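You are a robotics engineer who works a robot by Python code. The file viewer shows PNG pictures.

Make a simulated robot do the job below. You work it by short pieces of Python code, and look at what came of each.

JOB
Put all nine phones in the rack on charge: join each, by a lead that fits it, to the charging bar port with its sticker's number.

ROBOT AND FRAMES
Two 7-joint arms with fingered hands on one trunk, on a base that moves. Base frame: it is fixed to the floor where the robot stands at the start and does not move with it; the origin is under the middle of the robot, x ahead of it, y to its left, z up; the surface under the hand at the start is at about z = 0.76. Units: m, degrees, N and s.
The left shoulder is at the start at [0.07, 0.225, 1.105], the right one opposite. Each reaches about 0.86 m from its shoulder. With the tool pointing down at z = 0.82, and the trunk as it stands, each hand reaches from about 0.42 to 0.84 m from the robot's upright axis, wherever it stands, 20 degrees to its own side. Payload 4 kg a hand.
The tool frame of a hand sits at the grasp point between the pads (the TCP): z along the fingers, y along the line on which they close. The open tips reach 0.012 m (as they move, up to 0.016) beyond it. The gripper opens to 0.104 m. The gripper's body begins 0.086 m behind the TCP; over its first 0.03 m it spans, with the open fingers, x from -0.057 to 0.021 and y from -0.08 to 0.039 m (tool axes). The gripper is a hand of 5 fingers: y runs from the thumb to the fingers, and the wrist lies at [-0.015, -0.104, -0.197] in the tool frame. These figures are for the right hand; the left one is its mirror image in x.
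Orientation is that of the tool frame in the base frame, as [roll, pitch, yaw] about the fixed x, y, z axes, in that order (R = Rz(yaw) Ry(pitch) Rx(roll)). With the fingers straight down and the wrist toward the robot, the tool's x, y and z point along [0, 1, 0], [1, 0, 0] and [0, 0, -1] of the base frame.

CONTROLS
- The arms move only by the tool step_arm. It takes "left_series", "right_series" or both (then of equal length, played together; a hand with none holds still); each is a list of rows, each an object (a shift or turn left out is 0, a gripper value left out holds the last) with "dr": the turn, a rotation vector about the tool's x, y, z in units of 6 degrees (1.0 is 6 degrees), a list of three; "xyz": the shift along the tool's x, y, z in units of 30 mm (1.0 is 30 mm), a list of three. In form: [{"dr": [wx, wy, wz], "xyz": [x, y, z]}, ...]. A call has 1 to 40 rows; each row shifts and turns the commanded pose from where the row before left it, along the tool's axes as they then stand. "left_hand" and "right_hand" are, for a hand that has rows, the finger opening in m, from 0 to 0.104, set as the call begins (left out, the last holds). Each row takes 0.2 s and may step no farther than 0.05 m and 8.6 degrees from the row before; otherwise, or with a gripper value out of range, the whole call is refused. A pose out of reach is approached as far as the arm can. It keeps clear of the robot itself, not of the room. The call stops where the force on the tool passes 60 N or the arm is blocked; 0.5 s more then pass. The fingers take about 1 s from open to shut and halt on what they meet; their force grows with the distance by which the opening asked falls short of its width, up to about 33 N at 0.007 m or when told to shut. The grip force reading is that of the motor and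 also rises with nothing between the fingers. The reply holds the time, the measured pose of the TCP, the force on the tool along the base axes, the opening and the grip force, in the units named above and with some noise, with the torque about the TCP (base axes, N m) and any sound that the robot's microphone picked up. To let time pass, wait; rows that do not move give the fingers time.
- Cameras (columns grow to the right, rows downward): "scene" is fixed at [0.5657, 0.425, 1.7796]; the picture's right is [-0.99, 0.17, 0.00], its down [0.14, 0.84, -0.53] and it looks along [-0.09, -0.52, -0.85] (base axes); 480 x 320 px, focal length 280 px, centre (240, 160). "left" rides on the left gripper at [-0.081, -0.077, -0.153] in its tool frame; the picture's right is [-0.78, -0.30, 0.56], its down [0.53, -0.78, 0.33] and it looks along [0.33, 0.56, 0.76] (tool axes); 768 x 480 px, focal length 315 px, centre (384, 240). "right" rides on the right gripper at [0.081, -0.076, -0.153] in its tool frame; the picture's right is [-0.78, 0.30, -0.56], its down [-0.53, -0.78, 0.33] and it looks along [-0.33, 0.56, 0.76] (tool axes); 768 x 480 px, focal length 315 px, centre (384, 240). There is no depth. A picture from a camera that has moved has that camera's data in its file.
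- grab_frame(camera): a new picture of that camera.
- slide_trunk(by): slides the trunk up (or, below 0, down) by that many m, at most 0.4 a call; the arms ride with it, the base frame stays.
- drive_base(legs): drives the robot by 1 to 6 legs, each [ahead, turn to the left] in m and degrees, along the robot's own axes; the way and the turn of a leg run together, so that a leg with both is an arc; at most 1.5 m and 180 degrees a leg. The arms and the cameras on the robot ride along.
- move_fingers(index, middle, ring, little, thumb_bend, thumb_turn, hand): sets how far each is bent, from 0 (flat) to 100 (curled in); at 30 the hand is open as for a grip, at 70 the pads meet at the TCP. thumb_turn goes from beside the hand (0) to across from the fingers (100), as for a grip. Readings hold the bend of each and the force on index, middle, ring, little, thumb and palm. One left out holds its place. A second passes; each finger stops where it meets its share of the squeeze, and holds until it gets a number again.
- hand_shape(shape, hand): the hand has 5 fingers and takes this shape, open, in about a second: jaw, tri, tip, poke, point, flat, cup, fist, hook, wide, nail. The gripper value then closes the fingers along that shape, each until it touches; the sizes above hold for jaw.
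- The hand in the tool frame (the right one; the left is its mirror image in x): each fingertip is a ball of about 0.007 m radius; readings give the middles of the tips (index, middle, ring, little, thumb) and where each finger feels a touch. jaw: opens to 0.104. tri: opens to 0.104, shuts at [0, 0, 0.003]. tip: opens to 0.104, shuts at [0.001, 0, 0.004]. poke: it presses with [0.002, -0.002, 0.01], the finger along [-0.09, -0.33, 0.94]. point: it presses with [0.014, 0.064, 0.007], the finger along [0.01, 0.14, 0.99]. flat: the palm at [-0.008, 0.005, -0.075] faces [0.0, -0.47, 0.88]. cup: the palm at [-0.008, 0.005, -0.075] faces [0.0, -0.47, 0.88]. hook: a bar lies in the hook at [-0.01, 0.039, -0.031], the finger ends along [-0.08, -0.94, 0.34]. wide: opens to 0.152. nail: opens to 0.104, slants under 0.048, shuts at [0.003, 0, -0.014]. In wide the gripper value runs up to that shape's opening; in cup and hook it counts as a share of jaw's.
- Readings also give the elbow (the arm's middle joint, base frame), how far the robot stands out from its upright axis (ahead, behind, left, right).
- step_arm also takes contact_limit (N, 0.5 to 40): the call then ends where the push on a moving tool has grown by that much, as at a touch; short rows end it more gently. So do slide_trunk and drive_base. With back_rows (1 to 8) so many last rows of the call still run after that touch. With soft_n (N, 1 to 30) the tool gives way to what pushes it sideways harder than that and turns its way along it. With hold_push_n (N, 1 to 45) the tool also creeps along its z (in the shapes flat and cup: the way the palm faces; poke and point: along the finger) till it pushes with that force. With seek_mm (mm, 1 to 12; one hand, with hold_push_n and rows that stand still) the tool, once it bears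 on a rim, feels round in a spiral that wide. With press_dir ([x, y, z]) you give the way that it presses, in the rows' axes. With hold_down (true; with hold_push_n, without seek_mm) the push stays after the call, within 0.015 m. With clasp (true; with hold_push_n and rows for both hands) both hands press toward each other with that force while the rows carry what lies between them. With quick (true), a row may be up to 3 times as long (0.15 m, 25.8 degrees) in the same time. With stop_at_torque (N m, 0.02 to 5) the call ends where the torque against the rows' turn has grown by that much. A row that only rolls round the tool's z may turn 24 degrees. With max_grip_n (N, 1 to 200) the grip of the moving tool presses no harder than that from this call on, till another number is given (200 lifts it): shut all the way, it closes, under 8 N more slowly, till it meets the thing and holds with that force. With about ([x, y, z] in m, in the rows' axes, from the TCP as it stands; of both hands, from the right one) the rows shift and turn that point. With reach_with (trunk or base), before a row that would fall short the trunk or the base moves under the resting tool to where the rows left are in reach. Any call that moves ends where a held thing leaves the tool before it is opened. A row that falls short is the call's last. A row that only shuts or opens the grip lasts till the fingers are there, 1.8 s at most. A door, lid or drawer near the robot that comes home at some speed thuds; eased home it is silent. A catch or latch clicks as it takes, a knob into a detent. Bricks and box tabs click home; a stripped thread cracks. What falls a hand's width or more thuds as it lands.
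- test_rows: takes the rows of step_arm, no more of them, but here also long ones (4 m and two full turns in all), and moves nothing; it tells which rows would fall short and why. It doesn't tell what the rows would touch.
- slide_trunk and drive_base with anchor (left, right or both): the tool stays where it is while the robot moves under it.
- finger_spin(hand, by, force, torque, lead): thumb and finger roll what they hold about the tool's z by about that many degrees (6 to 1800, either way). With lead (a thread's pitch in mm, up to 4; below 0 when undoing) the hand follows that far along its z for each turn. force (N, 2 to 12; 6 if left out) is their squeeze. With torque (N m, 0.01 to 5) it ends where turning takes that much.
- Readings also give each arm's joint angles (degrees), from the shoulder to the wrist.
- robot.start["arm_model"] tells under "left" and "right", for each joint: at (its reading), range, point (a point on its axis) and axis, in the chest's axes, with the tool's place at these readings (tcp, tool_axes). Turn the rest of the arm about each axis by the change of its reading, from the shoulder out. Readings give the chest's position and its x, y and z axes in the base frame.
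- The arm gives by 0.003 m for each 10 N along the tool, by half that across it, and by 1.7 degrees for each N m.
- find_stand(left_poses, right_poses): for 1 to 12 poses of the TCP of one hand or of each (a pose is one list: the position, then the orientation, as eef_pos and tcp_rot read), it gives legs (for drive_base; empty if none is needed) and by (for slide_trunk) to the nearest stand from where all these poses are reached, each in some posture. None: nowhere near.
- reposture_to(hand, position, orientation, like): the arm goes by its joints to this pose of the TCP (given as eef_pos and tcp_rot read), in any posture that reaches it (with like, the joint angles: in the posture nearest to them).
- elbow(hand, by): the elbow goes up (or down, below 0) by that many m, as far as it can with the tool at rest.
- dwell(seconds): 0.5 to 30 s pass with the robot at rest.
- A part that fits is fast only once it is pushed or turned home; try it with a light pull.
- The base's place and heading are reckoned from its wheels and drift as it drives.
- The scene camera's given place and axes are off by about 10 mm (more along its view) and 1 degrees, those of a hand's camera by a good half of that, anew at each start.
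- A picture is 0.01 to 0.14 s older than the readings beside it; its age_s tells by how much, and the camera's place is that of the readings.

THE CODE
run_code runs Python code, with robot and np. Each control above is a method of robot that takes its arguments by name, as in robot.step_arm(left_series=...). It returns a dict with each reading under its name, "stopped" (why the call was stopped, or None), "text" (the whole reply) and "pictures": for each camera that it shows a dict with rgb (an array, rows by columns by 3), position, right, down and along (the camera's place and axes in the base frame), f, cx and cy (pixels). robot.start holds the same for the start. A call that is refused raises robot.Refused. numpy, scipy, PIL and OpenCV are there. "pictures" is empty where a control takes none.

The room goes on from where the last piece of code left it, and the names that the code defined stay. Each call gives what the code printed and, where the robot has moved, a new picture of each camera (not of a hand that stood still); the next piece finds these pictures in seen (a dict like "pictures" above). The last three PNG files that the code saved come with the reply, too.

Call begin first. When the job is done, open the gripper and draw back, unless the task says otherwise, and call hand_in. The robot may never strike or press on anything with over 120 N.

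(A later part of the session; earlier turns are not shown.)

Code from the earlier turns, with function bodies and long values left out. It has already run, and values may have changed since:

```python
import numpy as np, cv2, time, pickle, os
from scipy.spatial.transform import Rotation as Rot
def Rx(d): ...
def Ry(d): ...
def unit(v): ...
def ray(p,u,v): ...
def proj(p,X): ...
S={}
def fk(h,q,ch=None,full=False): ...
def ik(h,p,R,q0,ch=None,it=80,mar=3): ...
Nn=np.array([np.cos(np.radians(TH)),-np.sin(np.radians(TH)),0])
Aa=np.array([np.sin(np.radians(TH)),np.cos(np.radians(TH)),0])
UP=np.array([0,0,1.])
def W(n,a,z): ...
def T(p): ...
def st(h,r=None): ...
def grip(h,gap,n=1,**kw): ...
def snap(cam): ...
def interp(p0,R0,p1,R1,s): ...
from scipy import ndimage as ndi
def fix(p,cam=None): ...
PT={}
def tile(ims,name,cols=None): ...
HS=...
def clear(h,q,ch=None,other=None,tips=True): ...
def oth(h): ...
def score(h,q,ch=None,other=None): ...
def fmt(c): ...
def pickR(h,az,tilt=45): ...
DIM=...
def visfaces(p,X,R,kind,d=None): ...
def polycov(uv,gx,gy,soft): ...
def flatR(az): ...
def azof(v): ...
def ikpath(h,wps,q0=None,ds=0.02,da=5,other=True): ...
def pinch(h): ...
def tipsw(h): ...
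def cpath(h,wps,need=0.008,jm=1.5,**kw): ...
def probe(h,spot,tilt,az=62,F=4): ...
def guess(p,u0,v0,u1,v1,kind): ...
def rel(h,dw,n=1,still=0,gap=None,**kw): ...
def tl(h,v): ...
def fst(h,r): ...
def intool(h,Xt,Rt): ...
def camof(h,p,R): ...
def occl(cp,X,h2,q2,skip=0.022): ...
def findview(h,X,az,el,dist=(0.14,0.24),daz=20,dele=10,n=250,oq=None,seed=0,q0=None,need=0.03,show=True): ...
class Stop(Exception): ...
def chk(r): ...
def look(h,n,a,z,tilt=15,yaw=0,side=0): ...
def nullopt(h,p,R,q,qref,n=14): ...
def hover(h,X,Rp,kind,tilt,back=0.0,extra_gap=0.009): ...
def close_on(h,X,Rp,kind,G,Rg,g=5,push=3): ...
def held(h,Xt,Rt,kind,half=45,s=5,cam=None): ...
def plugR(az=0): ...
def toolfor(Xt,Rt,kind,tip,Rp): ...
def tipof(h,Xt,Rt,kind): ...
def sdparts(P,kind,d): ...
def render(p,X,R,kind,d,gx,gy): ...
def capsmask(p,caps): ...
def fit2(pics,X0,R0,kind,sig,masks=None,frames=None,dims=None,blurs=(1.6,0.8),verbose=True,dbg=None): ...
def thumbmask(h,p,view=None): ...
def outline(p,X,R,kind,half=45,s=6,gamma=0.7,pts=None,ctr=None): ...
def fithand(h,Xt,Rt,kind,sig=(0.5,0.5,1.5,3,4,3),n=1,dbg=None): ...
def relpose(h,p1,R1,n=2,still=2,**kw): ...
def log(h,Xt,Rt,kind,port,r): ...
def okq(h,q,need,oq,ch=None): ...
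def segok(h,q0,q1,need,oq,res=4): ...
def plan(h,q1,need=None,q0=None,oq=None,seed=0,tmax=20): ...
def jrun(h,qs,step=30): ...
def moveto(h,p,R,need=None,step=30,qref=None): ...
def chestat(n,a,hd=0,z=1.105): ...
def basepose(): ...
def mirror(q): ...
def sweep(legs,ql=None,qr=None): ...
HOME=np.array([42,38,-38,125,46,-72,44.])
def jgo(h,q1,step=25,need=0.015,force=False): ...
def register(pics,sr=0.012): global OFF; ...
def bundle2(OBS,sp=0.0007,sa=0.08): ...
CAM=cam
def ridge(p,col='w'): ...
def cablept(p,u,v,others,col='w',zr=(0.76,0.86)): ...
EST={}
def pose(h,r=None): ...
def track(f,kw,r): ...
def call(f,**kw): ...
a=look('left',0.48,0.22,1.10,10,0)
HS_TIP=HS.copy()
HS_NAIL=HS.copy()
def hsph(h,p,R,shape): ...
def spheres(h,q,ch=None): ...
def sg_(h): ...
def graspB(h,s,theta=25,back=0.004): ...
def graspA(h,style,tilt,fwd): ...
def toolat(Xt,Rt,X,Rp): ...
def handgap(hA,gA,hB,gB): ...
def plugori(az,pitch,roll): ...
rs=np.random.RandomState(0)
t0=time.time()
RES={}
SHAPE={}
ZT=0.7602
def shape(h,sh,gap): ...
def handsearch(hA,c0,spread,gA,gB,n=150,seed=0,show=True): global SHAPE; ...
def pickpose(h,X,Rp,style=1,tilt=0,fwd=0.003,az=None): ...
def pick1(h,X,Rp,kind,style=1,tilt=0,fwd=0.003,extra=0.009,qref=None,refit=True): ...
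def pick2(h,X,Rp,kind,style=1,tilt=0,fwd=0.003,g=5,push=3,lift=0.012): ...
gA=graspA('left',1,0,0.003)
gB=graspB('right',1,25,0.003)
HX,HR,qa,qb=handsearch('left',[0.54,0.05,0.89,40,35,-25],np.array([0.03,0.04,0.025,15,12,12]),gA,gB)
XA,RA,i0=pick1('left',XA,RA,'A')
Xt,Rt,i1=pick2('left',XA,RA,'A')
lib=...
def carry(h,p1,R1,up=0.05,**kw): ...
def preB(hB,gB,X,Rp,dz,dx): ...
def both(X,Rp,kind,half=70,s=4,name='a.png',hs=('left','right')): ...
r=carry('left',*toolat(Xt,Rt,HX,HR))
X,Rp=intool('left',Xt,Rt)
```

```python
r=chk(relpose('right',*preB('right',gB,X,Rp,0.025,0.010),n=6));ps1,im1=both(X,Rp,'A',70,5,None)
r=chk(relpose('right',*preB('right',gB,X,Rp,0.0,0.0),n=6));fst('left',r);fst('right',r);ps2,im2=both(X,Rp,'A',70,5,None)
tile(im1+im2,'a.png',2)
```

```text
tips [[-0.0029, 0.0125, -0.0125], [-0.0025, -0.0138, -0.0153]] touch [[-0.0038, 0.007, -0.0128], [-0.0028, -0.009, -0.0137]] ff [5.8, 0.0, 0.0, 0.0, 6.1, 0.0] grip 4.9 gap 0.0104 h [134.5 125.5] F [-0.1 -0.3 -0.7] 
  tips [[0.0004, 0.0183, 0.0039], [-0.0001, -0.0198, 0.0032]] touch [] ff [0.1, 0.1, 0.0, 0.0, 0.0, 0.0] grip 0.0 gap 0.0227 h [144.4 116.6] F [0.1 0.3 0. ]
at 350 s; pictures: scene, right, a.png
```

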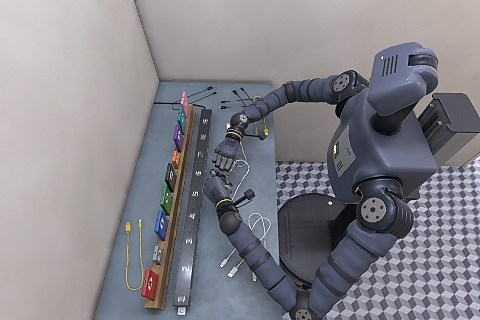

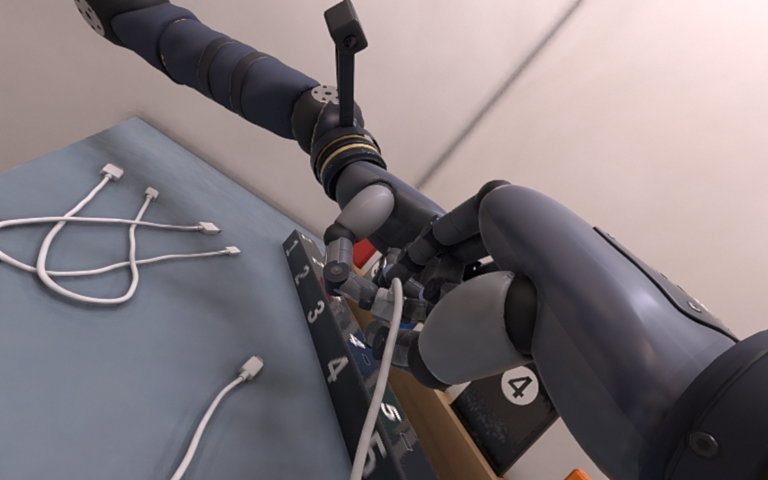

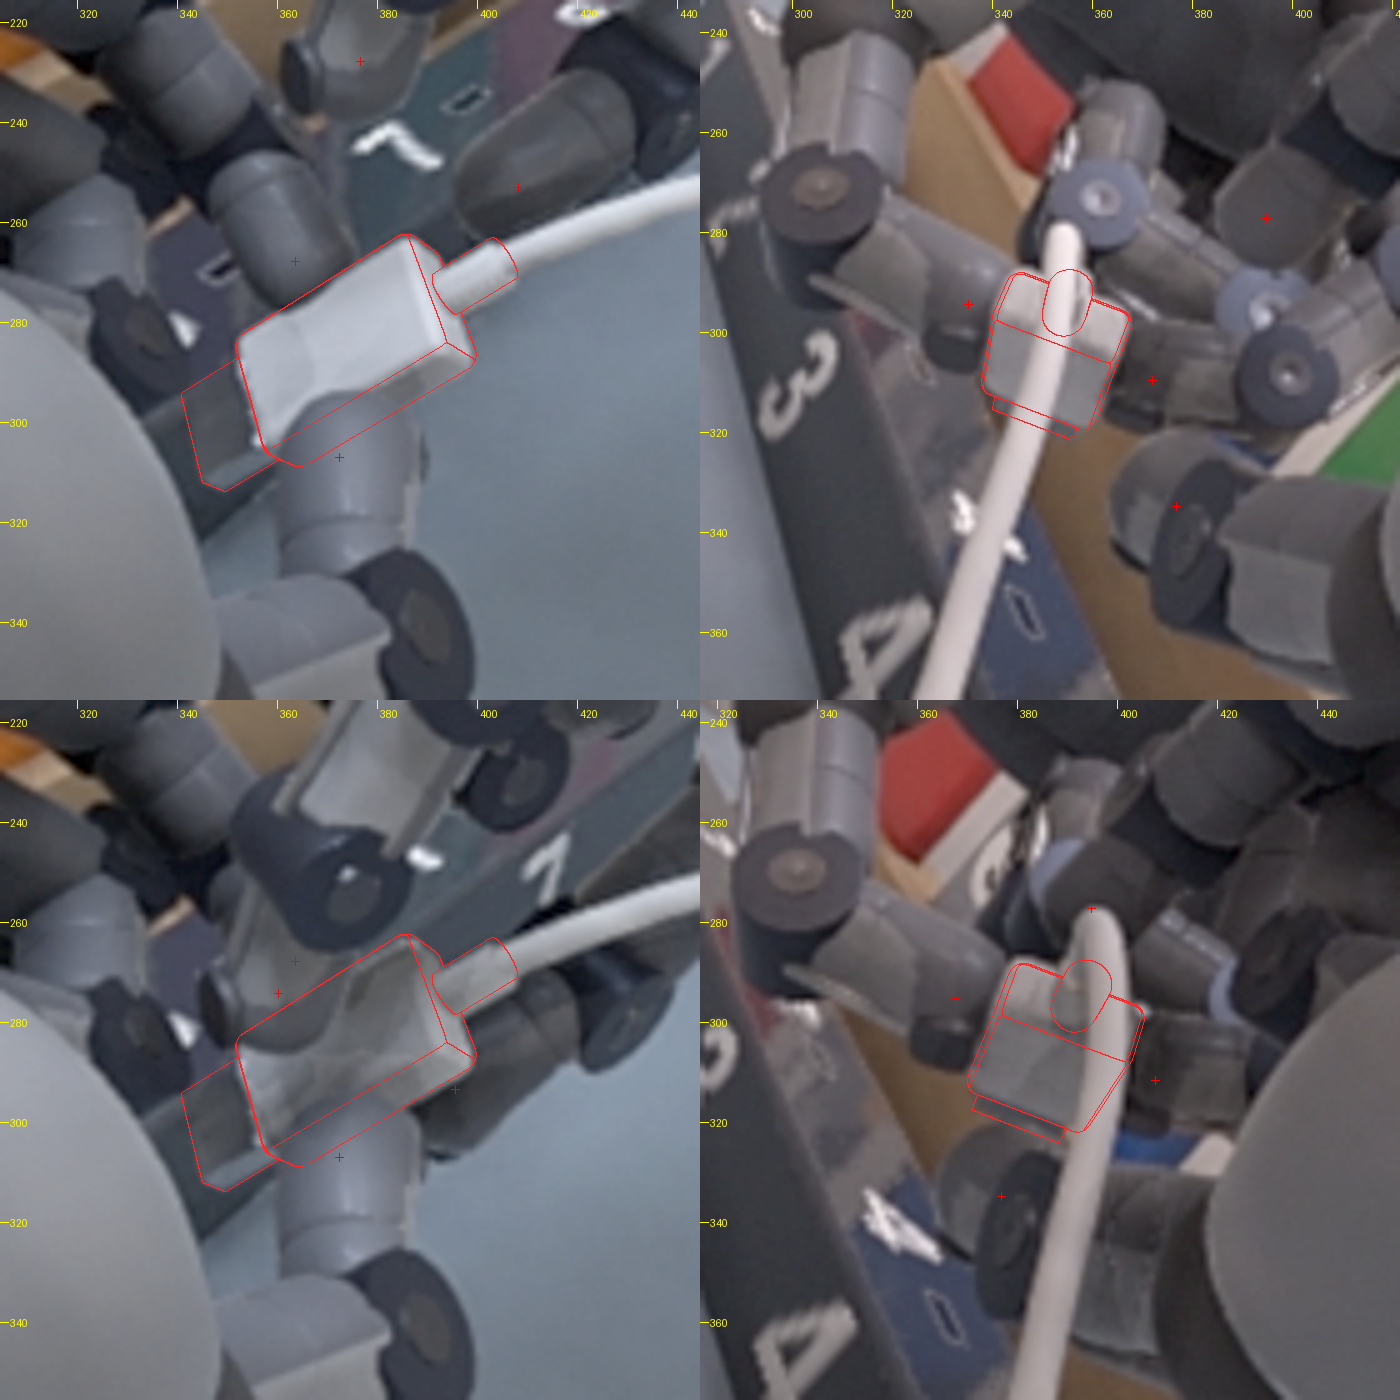

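```python
r=grip('right',0.014,3);r=chk(grip('right',0.0,5,max_grip_n=10));fst('right',r);fst('left',r)
if min(r['right_finger forces'][0],r['right_finger forces'][4])<1: raise Stop('no hold')
p,R=pose('right');Xb,Rb=R.T@(X-p),R.T@Rp
ps1,im1=both(X,Rp,'A',55,6,None)
r=grip('left',0.032,4,max_grip_n=200);fst('right',r)
r=chk(grip('right',0.0,5,max_grip_n=25));fst('right',r)
ps2,im2=both(X,Rp,'A',55,6,None);tile(im1+im2,'a.png',2);print(Xb,gB[0])
```

```text
tips [[0.0015, 0.0093, 0.0038], [0.0011, -0.0086, 0.003]] touch [[0.0026, 0.0043, 0.0028], [0.0015, -0.0043, 0.0022]] ff [6.6, 0.1, 0.0, 0.0, 7.3, 0.0] grip 10.0 gap 0.0103 h [137.7 125. ] F [-0.2 -0.5  0.2] 
  tips [[-0.0029, 0.0125, -0.0125], [-0.0025, -0.0138, -0.0153]] touch [[-0.0031, 0.0072, -0.0132], [-0.0033, -0.0094, -0.0142]] ff [5.8, 0.0, 0.1, 0.0, 6.9, 0.0] grip 5.0 gap 0.0103 h [134.5 125.5] F [0.2 0.7 0.2] 
  tips [[0.0012, 0.0079, 0.0036], [0.0011, -0.0086, 0.003]] touch [[0.0013, 0.0043, 0.0036], [0.0004, -0.0043, 0.0033]] ff [7.2, 0.0, 0.0, 0.0, 7.4, 0.1] grip 9.2 gap 0.0087 h [136.8 125. ] F [-0.  -0.2 -0.1] 
  tips [[0.0014, 0.0082, 0.0034], [0.0014, -0.0087, 0.0027]] touch [[0.0005, 0.0052, 0.0029], [0.0013, -0.0028, 0.0011]] ff [21.4, 0.0, 0.1, 0.1, 21.5, 0.1] grip 24.8 gap 0.0075 h [137.2 125.1] F [-0.  -0.2  0.3] 
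[-0.0016 -0.0004  0.0056] [-0.0013 -0.0005  0.0057]
at 356 s; pictures: scene, right, left, a.png
```

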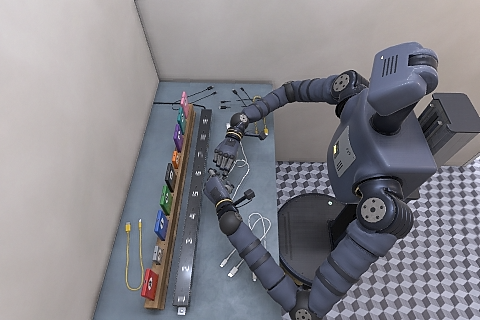

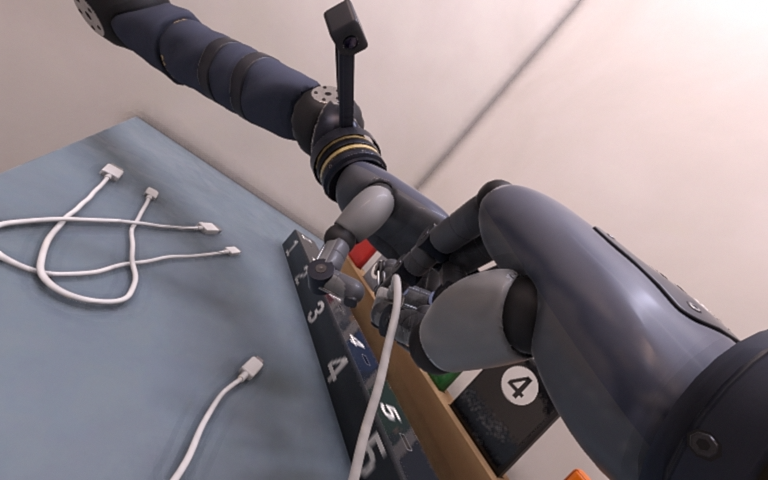

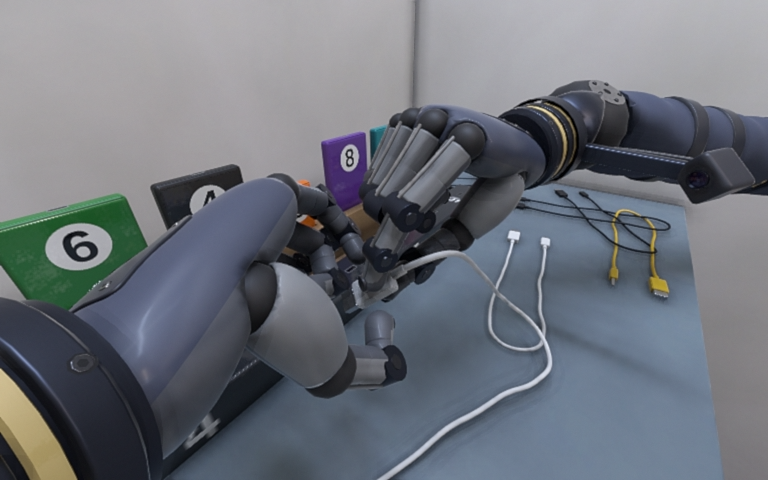

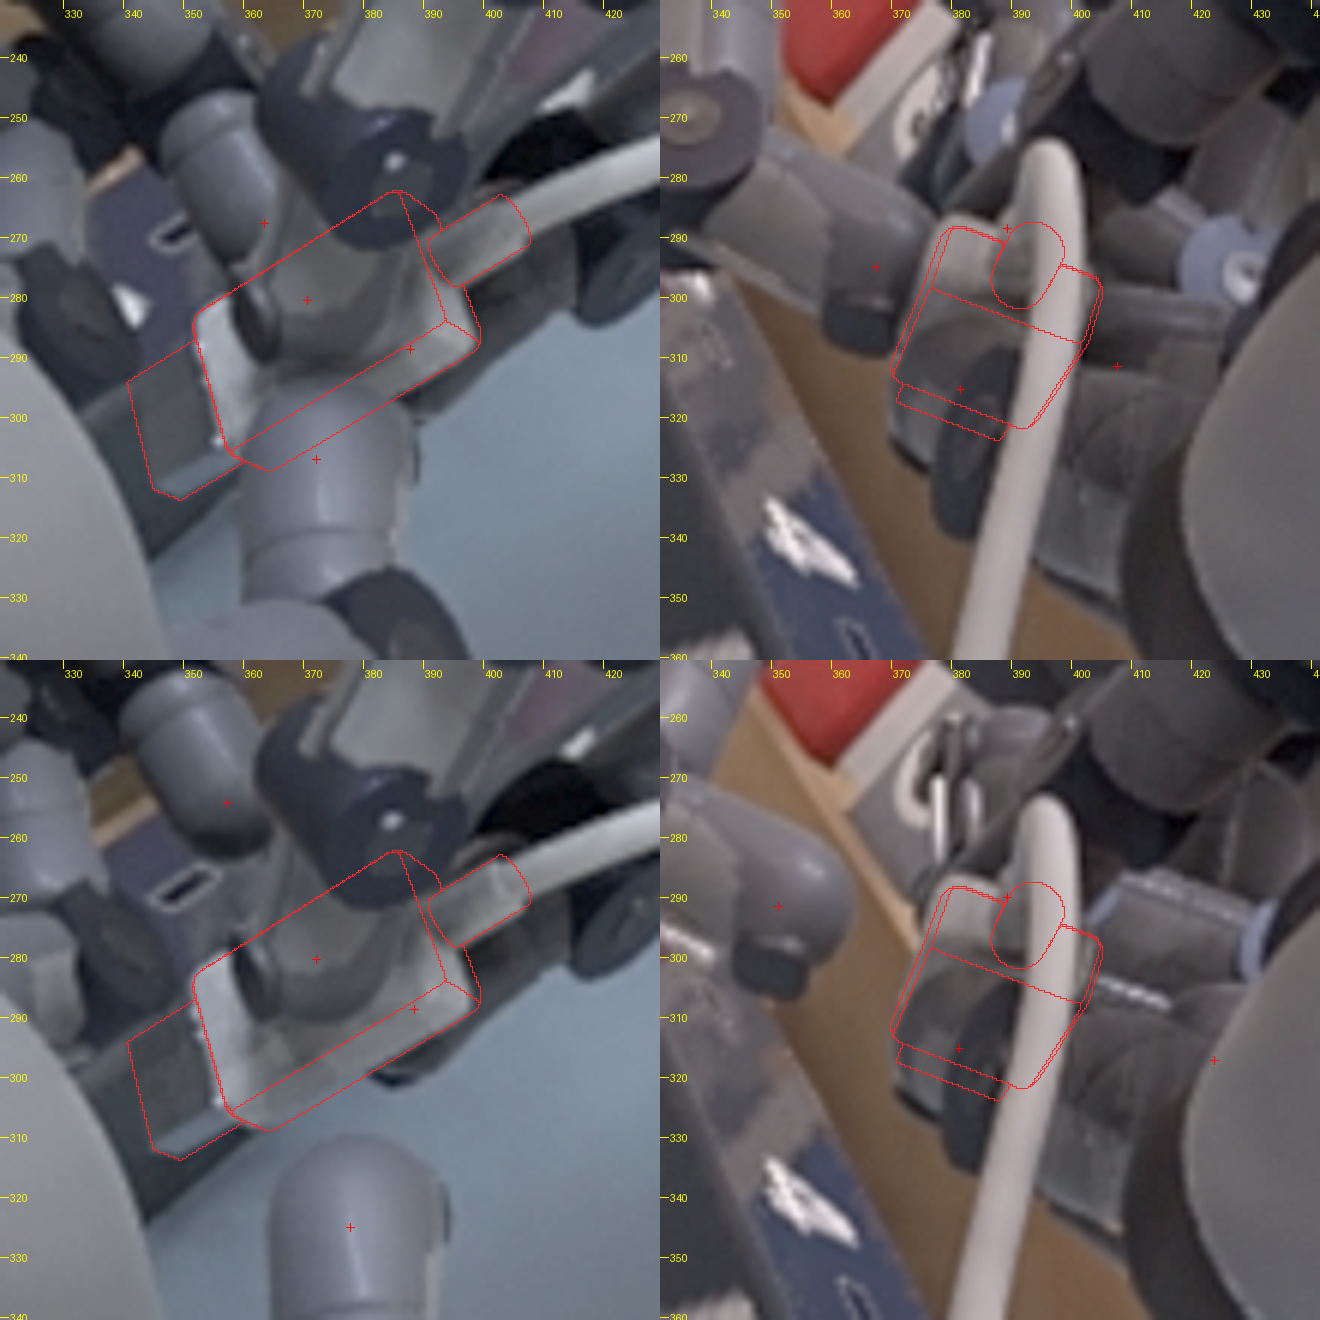

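```python
lib=r'''
def portR():
    x=-UP;z=Nn;return np.stack([x,np.cross(z,x),z],1)
'''
open('lib29.py','w').write(lib); exec(lib)
r=chk(rel('left',Rp[:,0]*0.025+Rp[:,2]*0.012,3,0));r=chk(rel('left',Rp[:,0]*0.01+Rp[:,2]*0.05,3,1));fst('right',r)
moveto('left',W(0.52,0.22,0.93),pickR('left',70,0),qref=HOME)
port=PT['b6'][0];pi,Ri=toolfor(Xb,Rb,'A',port+[0,0,0.008],portR())
p,R=pose('right');wps=[(pi+W(-0.03,0,0.05),interp(p,R,pi,Ri,0.8)[1]),(pi+[0,0,0.02],Ri),(pi,Ri)];qs,m=ikpath('right',wps);print(fmt(m))
r=chk(cpath('right',wps,ds=0.015,da=5,still=2));fst('right',r);st('right')
held('right',Xb,Rb,'A',50,8).save('a.png')
t0=time.time()
v1=findview('left',port+[0,0,0.006],110,22,dist=(0.12,0.22),daz=12,dele=10,n=900,need=0.025)
v2=findview('left',port+[0,0,0.006],160,22,dist=(0.12,0.22),daz=12,dele=10,n=900,need=0.025);print(time.time()-t0)
```

```text
tips [[0.0021, 0.0074, 0.0025], [0.0014, -0.0087, 0.0027]] touch [[0.0023, 0.0049, 0.0031], [0.0012, -0.0033, 0.0022]] ff [22.0, 0.0, 0.0, 0.0, 22.0, 0.1] grip 24.7 gap 0.0075 h [137.1 125.1] F [0.1 0.5 0.5] 
{'table': 0.091, 'bar': 0.05, 'rack': 0.037, 'phones': 0.029, 'wall': 0.111, 'body': 0.199, 'other': 0.138, 'jm': 31.451}
  tips [[0.0008, 0.0092, 0.0032], [0.0014, -0.0087, 0.0027]] touch [[0.0019, 0.0047, 0.0019], [0.0008, -0.0033, 0.0023]] ff [22.6, 0.0, 0.0, 0.0, 22.5, 0.0] grip 25.2 gap 0.0066 h [73.6 74.3] F [ 0.6 -0.   0.3] 
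right t 365.3 T [ 0.6538 -0.0463  0.8365] F [ 0.6 -0.   0.3] gap 0.0066 ff [22.6, 0.0, 0.0, 0.0, 22.5, 0.0] q [50.4, 35.5, -52.7, 97.9, 44.9, -62.7, 58.7] elb [ 0.33 -0.36  0.94] stop None
33 views
   [ 20.   7. -35.  98.  72. -56. 143.] az 119 el 21 d 0.16 [599.  72.] clr 0.026
   [ 26.   4. -35.  97.  63. -66. 156.] az 116 el 31 d 0.16 [577.  85.] clr 0.031
   [ 36.   5. -36.  86.  71. -90. 166.] az 101 el 27 d 0.15 [643. 272.] clr 0.03
28 views
   [ 56.  23. -75. 103. -17. -67.  42.] az 160 el 28 d 0.19 [628. 145.] clr 0.042
   [ 37.  24. -60. 105. -36. -54.  69.] az 160 el 29 d 0.20 [654. 274.] clr 0.055
   [ 61.  18. -86.  97. -16. -74.  32.] az 162 el 12 d 0.17 [479.  85.] clr 0.036
4.281191349029541
at 365 s; pictures: scene, right, left, a.png
```

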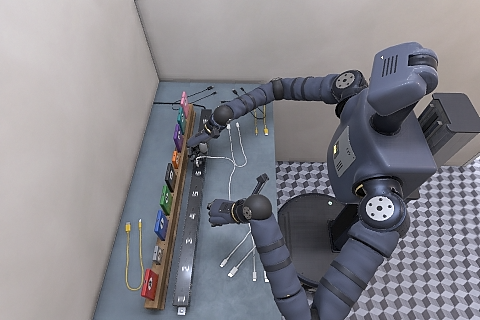

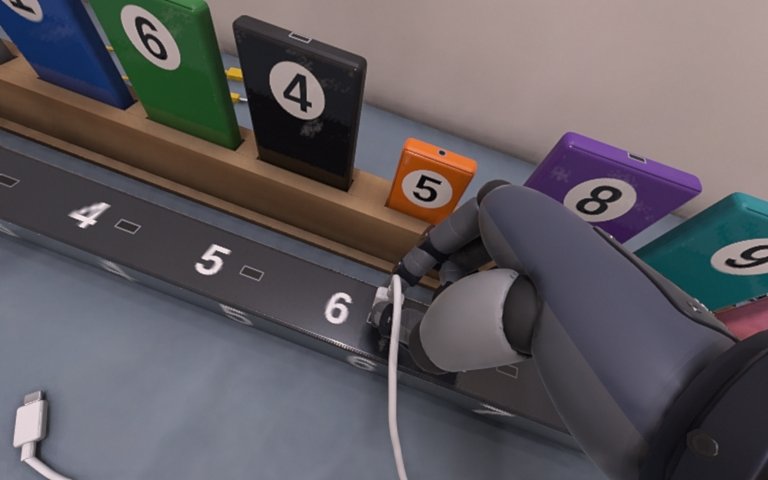

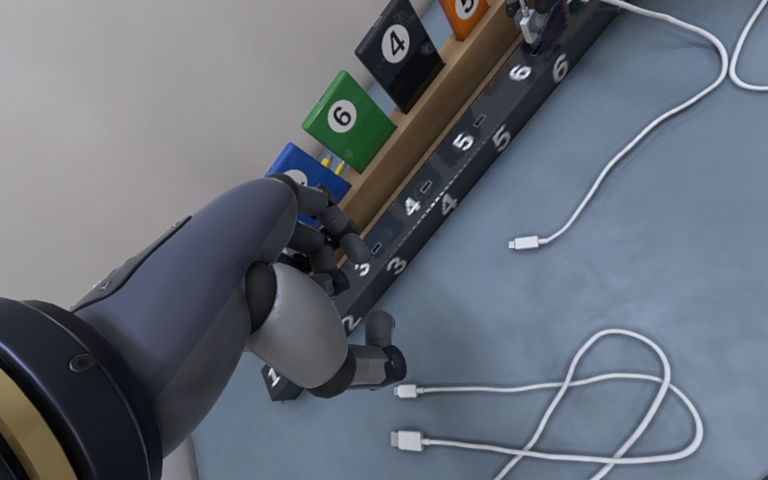

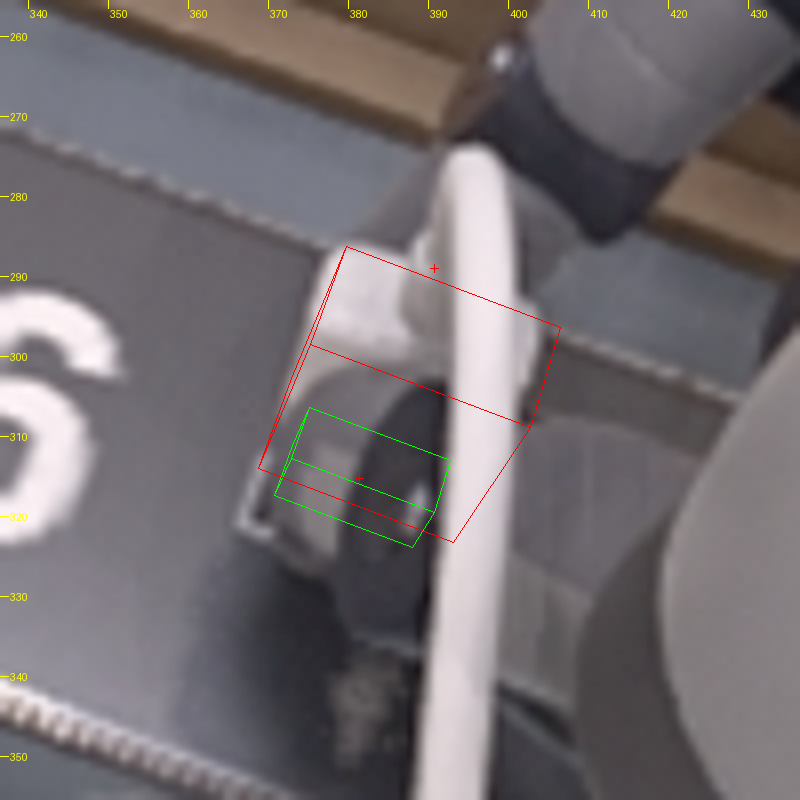

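```python
Xw,Rw=intool('right',Xb,Rb);SV=[]
for q in (v2[0],v1[0]):
    jrun('left',plan('left',q));SV.append(snap('left'));st('left')
tile([outline(p,Xw,Rw,'A',70,6,pts=[port],ctr=proj(fix(p),port+[0,0,0.012])) for p in SV],'a.png')
```

```text
left t 369.6 T [0.6839 0.0647 0.8965] F [ 0.5  0.1 -0.2] gap 0.0315 ff [0.0, 0.0, 0.0, 0.0, 0.1, 0.0] q [54.1, 22.3, -72.4, 103.0, -17.2, -66.0, 39.1] elb [0.37 0.38 0.93] stop None
left t 377.1 T [ 0.5293 -0.0976  0.8662] F [0.1 0.  0.1] gap 0.0315 ff [0.0, 0.0, 0.0, 0.0, 0.0, 0.0] q [22.3, 9.2, -38.4, 97.9, 74.2, -53.0, 144.7] elb [0.25 0.31 0.81] stop None
at 377 s; pictures: scene, left, a.png
```

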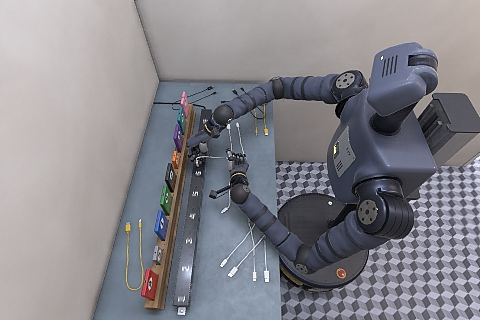

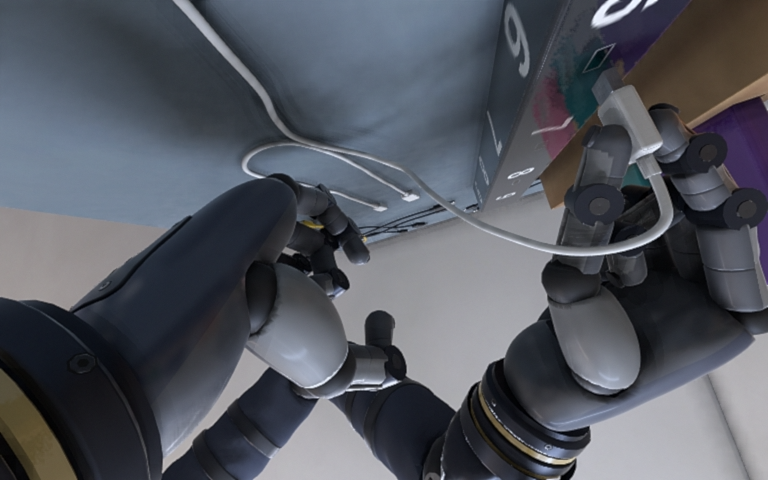

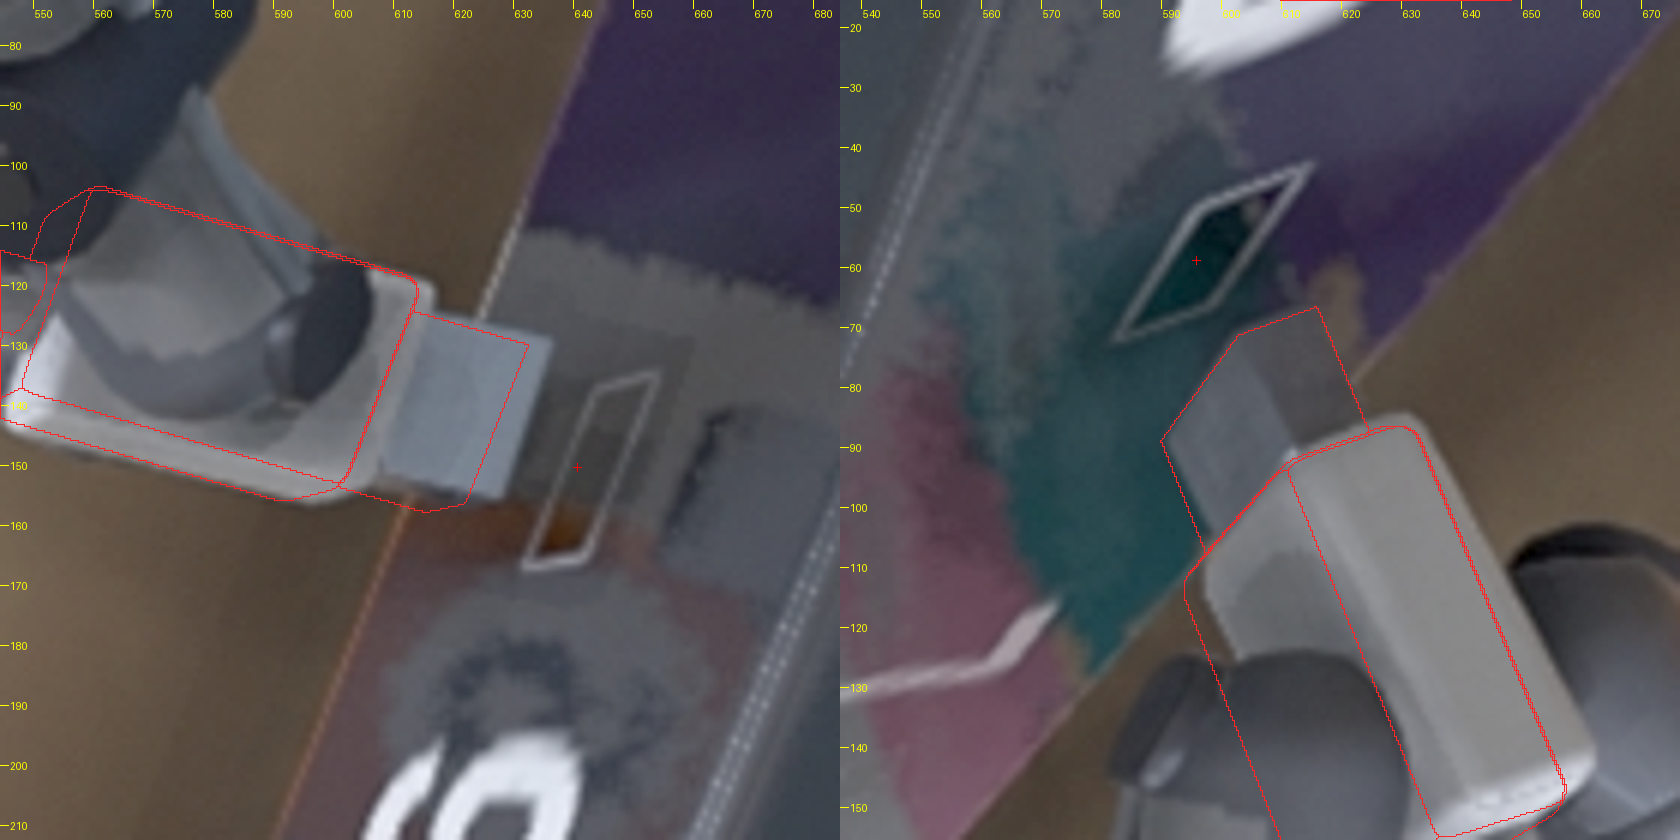

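```python
lib=r'''
PW={'A':(0.0147,0.0072),'C':(0.0110,0.0054),'M':(0.0095,0.0048),'J':(0.0057,0.0057)}
def rimfit(p,X,kind,sr=0.0035,mask=None):
    """image shift of the socket's bright rim; p is a fixed picture"""
    w,hh=PW[kind];w-=0.0008;hh-=0.0008
    if kind=='J': t=np.linspace(0,2*np.pi,40,endpoint=False);rim=np.stack([np.cos(t)*w/2,np.sin(t)*w/2],1);inner=rim*0.5
    else:
        s=np.linspace(-1,1,16);s2=np.linspace(-1,1,10)
        rim=np.vstack([np.stack([s*w/2,0*s+k*hh/2],1) for k in(-1,1)]+[np.stack([0*s2+k*w/2,s2*hh/2],1) for k in(-1,1)]);inner=rim*[1-0.0022/w,1-0.0022/hh]
    P=lambda a:proj(p,X+a[:,:1]*Aa+a[:,1:]*Nn);ur,ui=P(rim),P(inner)
    g=cv2.GaussianBlur(p['rgb'].astype(np.float32).min(2),(0,0),0.5);g=np.sqrt(g+10)
    ok=np.ones(len(ur),bool) if mask is None else ~(mask[np.clip(ur[:,1].round().astype(int),0,479),np.clip(ur[:,0].round().astype(int),0,767)]>0)
    uo=P(rim*[1+0.002/w,1+0.002/hh]);ur,ui,uo=ur[ok],ui[ok],uo[ok]
    def sc(d):
        f=lambda u:ndi.map_coordinates(g,[u[None,:,1]+d[:,None,1],u[None,:,0]+d[:,None,0]],order=1,mode='nearest')
        r=f(ur);return np.tanh((r-f(ui))/3).mean(1)+0.6*np.tanh((r-f(uo))/3).mean(1)
    k=sr*p['f']/((X-p['position'])@p['along']);c=np.zeros(2)
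    for rad,stp in((k,0.5),(0.6,0.1)):
        a=np.arange(-rad,rad+1e-6,stp);d=c+np.stack(np.meshgrid(a,a),-1).reshape(-1,2);v=sc(d);c=d[v.argmax()]
    return c,float(v.max())
def onport(p,X,kind,**kw):
    """picture whose camera is shifted so that the socket falls where it is seen"""
    f=fix(p);d,s=rimfit(f,X,kind,**kw);o,r=ray(f,*(proj(f,X)+d));v=X-o;sh=v-r*(v@r)
    q={k:f[k] for k in f if k not in('tp',)};q['position']=o+sh;return q,sh,s
def fix(p,cam=None):
    if 'tp' not in p: return p
    c,Rc=(cam or CAM)[p['cam']]; q=dict(p); Rw=p['tR']@Rc
    q['position']=p['tp']+p['tR']@c; q['right'],q['down'],q['along']=Rw.T
    return q
def fingermask(h,p,X,Rp,grow=0.0012):
    """the holding fingers, where they are in front of the plug"""
    tp,tR=pose(h);f=np.array(S[h+'_fingertips']);caps=[];p=fix(p);c=unit(p['position']-X)
    for i,d in((4,np.array([0,-0.006,-0.022])),(0,np.array([sg_(h)*0.003,0.009,-0.018]))):
        A=tp+tR@f[i];side=np.sign((A-X)@Rp[:,2])*Rp[:,2]
        if side@c>-0.12: caps+=[(A,tp+tR@(f[i]+d),0.0072+grow),(A,A+tR[:,2]*0.005+side*0.003,0.005+grow)]
    return capsmask(p,caps)
def measure(h,Xb,Rb,kind,port,pk,pics,sig=(1.2,1.2,1.2,4,4,4),name='a.png',dbg=None):
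    Xw,Rw=intool(h,Xb,Rb);qs=[]
    for p in pics:
        q,sh,s=onport(p,port,pk);qs.append(q);print('  rim score %.2f'%s,(T(sh)*1e3).round(1))
    X,R=fit2(qs,Xw,Rw,kind,sig,masks=[fingermask(h,q,Xw,Rw) for q in qs],blurs=(3,1.5,0.8),dbg=dbg)
    tp,tR=pose(h);X1,R1=tR.T@(X-tp),tR.T@R
    print('  tip-port mm',(T(tipof(h,X1,R1,kind)-port)*1e3).round(2),'turn n,a,z deg',np.degrees(T(Rot.from_matrix(R@portR().T).as_rotvec())).round(1))
    w,hh=PW[pk];cs=[port+i*w/2*Aa+j*hh/2*Nn for i in(-1,1) for j in(-1,1)]+[port]
    ims=[outline(q,X,R,kind,60,6,pts=cs,ctr=proj(q,port+[0,0,0.012])) for q in qs]
    if name: tile(ims,name)
    return X1,R1
'''
open('lib30.py','w').write(lib); exec(lib)
t0=time.time();X1,R1=measure('right',Xb,Rb,'A',port,'A',SV,dbg='b.png');print(X1,Xb,time.time()-t0)
```

```text
rim score 0.69 [ 0.4 -0.2  0.8]
  rim score 0.95 [-0.4 -0.2 -0.2]
fit2 A x 1.1(0.0) y 0.2(0.0) z 1.0(0.0) R -3.5(0.2) P 2.9(0.1) Y -2.9(0.1) rms 7.9 
  tip-port mm [-0.18 -1.81  7.1 ] turn n,a,z deg [-2.9  2.8  3.3]
[-0.0018  0.0006  0.0068] [-0.0016 -0.0004  0.0056] 24.728001832962036
at 377 s; pictures: b.png, a.png
```

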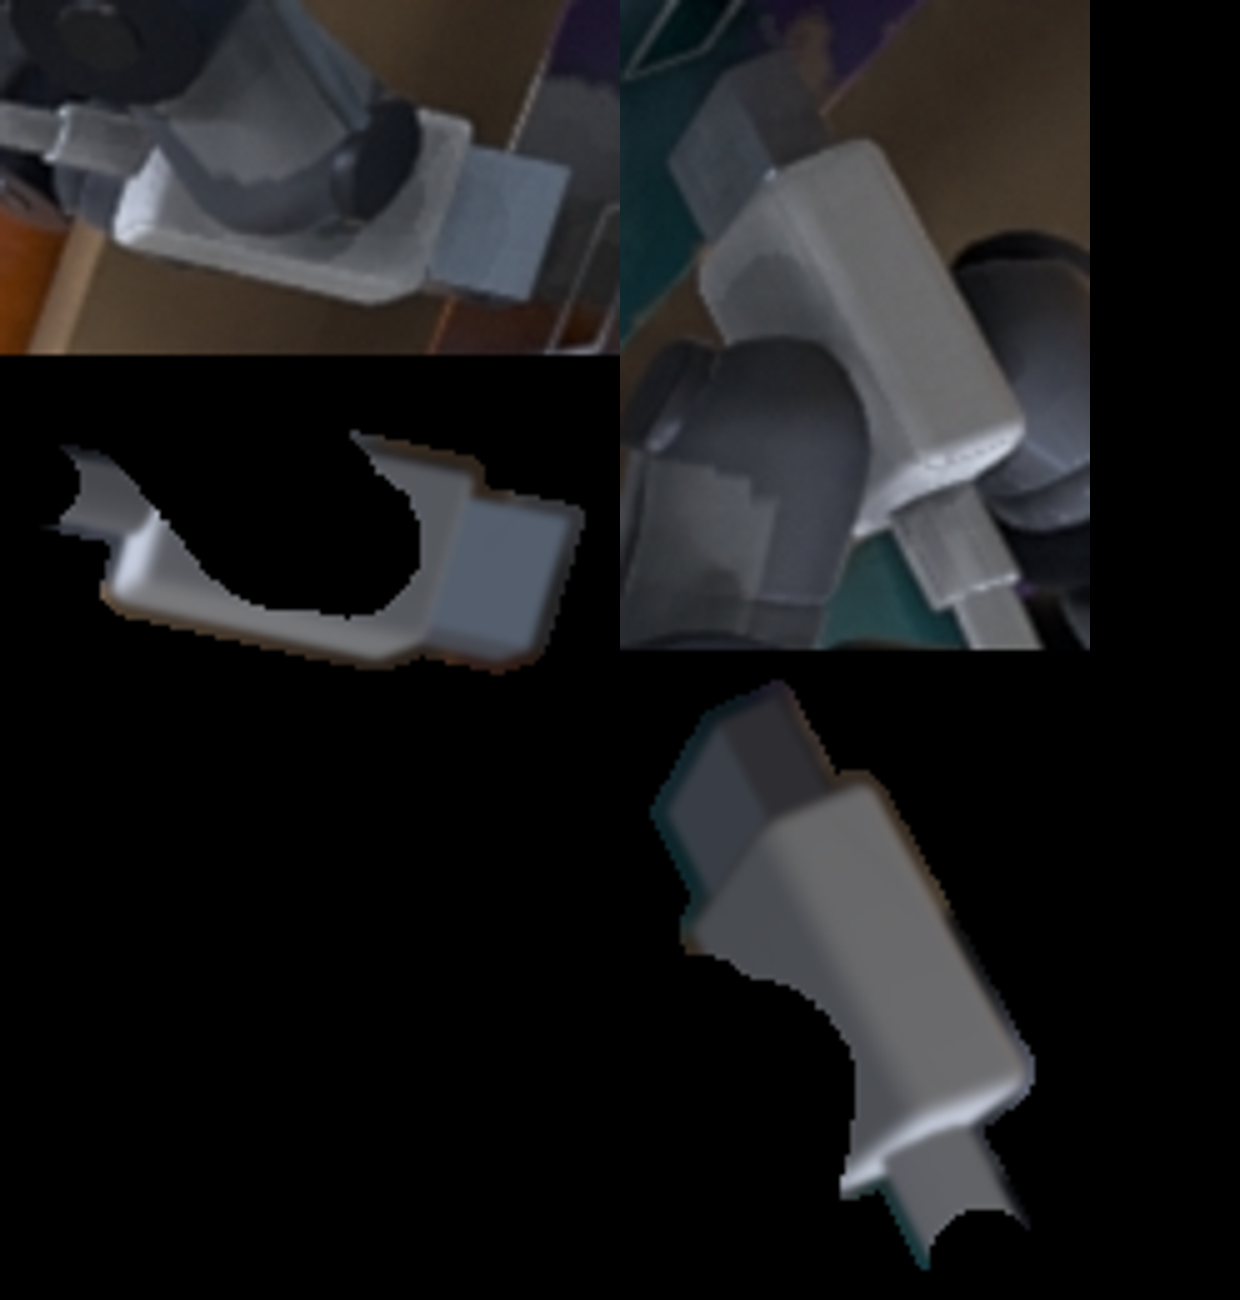

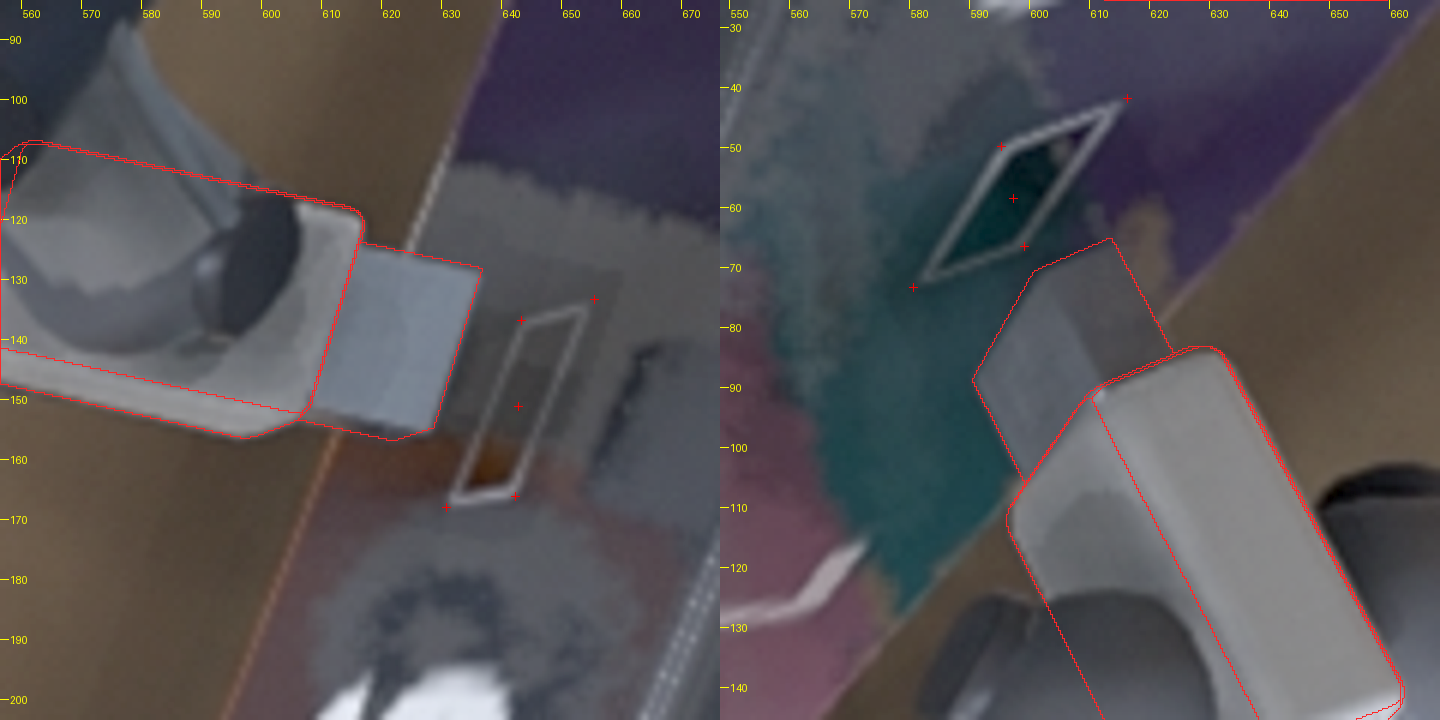

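```python
Xb,Rb=X1,R1
lib=r'''
def hold_est(h): EST[h][2]=0.0
def sideview(h,Xb,Rb,kind,port,pk,half=60,s=5):
    p=snap(oth(h));w,hh=PW[pk];cs=[port+i*w/2*Aa+j*hh/2*Nn for i in(-1,1) for j in(-1,1)]
    if h in SHIFT: p=fix(p);p={k:p[k] for k in p if k!='tp'};p['position']=p['position']+SHIFT[h]
    return outline(p,*intool(h,Xb,Rb),kind,half,s,pts=cs,ctr=proj(fix(p),port+[0,0,0.010]))
SHIFT={}
'''
open('lib31.py','w').write(lib); exec(lib)
SHIFT['right']=onport(SV[-1],port,'A')[1];hold_est('right')
r=chk(relpose('right',*toolfor(Xb,Rb,'A',port+[0,0,0.002],portR()),n=4,still=3));log('right',Xb,Rb,'A',port,r)
ims=[sideview('right',Xb,Rb,'A',port,'A')]
for k in range(14):
    r=rel('right',[0,0,-0.001],1,3);log('right',Xb,Rb,'A',port,r)
    if k%3==2: ims.append(sideview('right',Xb,Rb,'A',port,'A'))
    if r['stopped'] or r['right_mean force'][2]>7: break
ims.append(sideview('right',Xb,Rb,'A',port,'A'));tile(ims,'a.png',3)
```

```text
tip [-0.   0.1  2. ] F [-0.5 -0.2 -0.2] ff [22.4, 0.0, 0.0, 0.1, 22.5] gap 0.0066  
  tip [ 0.1 -0.   1. ] F [-0.   0.2 -0.2] ff [22.4, 0.0, 0.1, 0.1, 22.5] gap 0.0066  
  tip [ 0.1  0.  -0.1] F [-0.8 -0.2 -0. ] ff [22.2, 0.1, 0.0, 0.0, 23.0] gap 0.0066  
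  tip [ 0.   0.1 -1.2] F [-0.7  0.1  0.6] ff [22.3, 0.0, 0.1, 0.0, 23.0] gap 0.0066  
  tip [-0.   0.2 -2.2] F [-0.3  0.2  1.5] ff [22.4, 0.0, 0.0, 0.0, 23.0] gap 0.0066  
  tip [ 0.1  0.1 -3.1] F [-0.4  0.2  2.6] ff [22.8, 0.0, 0.0, 0.1, 23.1] gap 0.0066  
  tip [ 0.1  0.1 -4. ] F [-1.3 -0.4  3.4] ff [22.5, 0.0, 0.0, 0.1, 23.8] gap 0.0066  
  tip [ 0.2  0.1 -4.8] F [-0.9 -0.4  3.9] ff [22.7, 0.1, 0.0, 0.0, 23.6] gap 0.0066  
  tip [ 0.1  0.1 -5.6] F [-0.8 -0.2  5. ] ff [23.0, 0.1, 0.1, 0.0, 23.6] gap 0.0066  
  tip [ 0.1  0.1 -6.4] F [-0.6 -0.5  5.9] ff [23.2, 0.0, 0.0, 0.0, 23.7] gap 0.0066  
  tip [ 0.1  0.  -7.2] F [-0.7 -0.3  6.4] ff [23.3, 0.1, 0.1, 0.0, 24.0] gap 0.0066  
  tip [ 1.1 -0.6 -4.4] F [-0.7 -0.4  7.8] ff [23.5, 0.1, 0.0, 0.0, 24.1] gap 0.0066
at 388 s; pictures: scene, right, a.png
```

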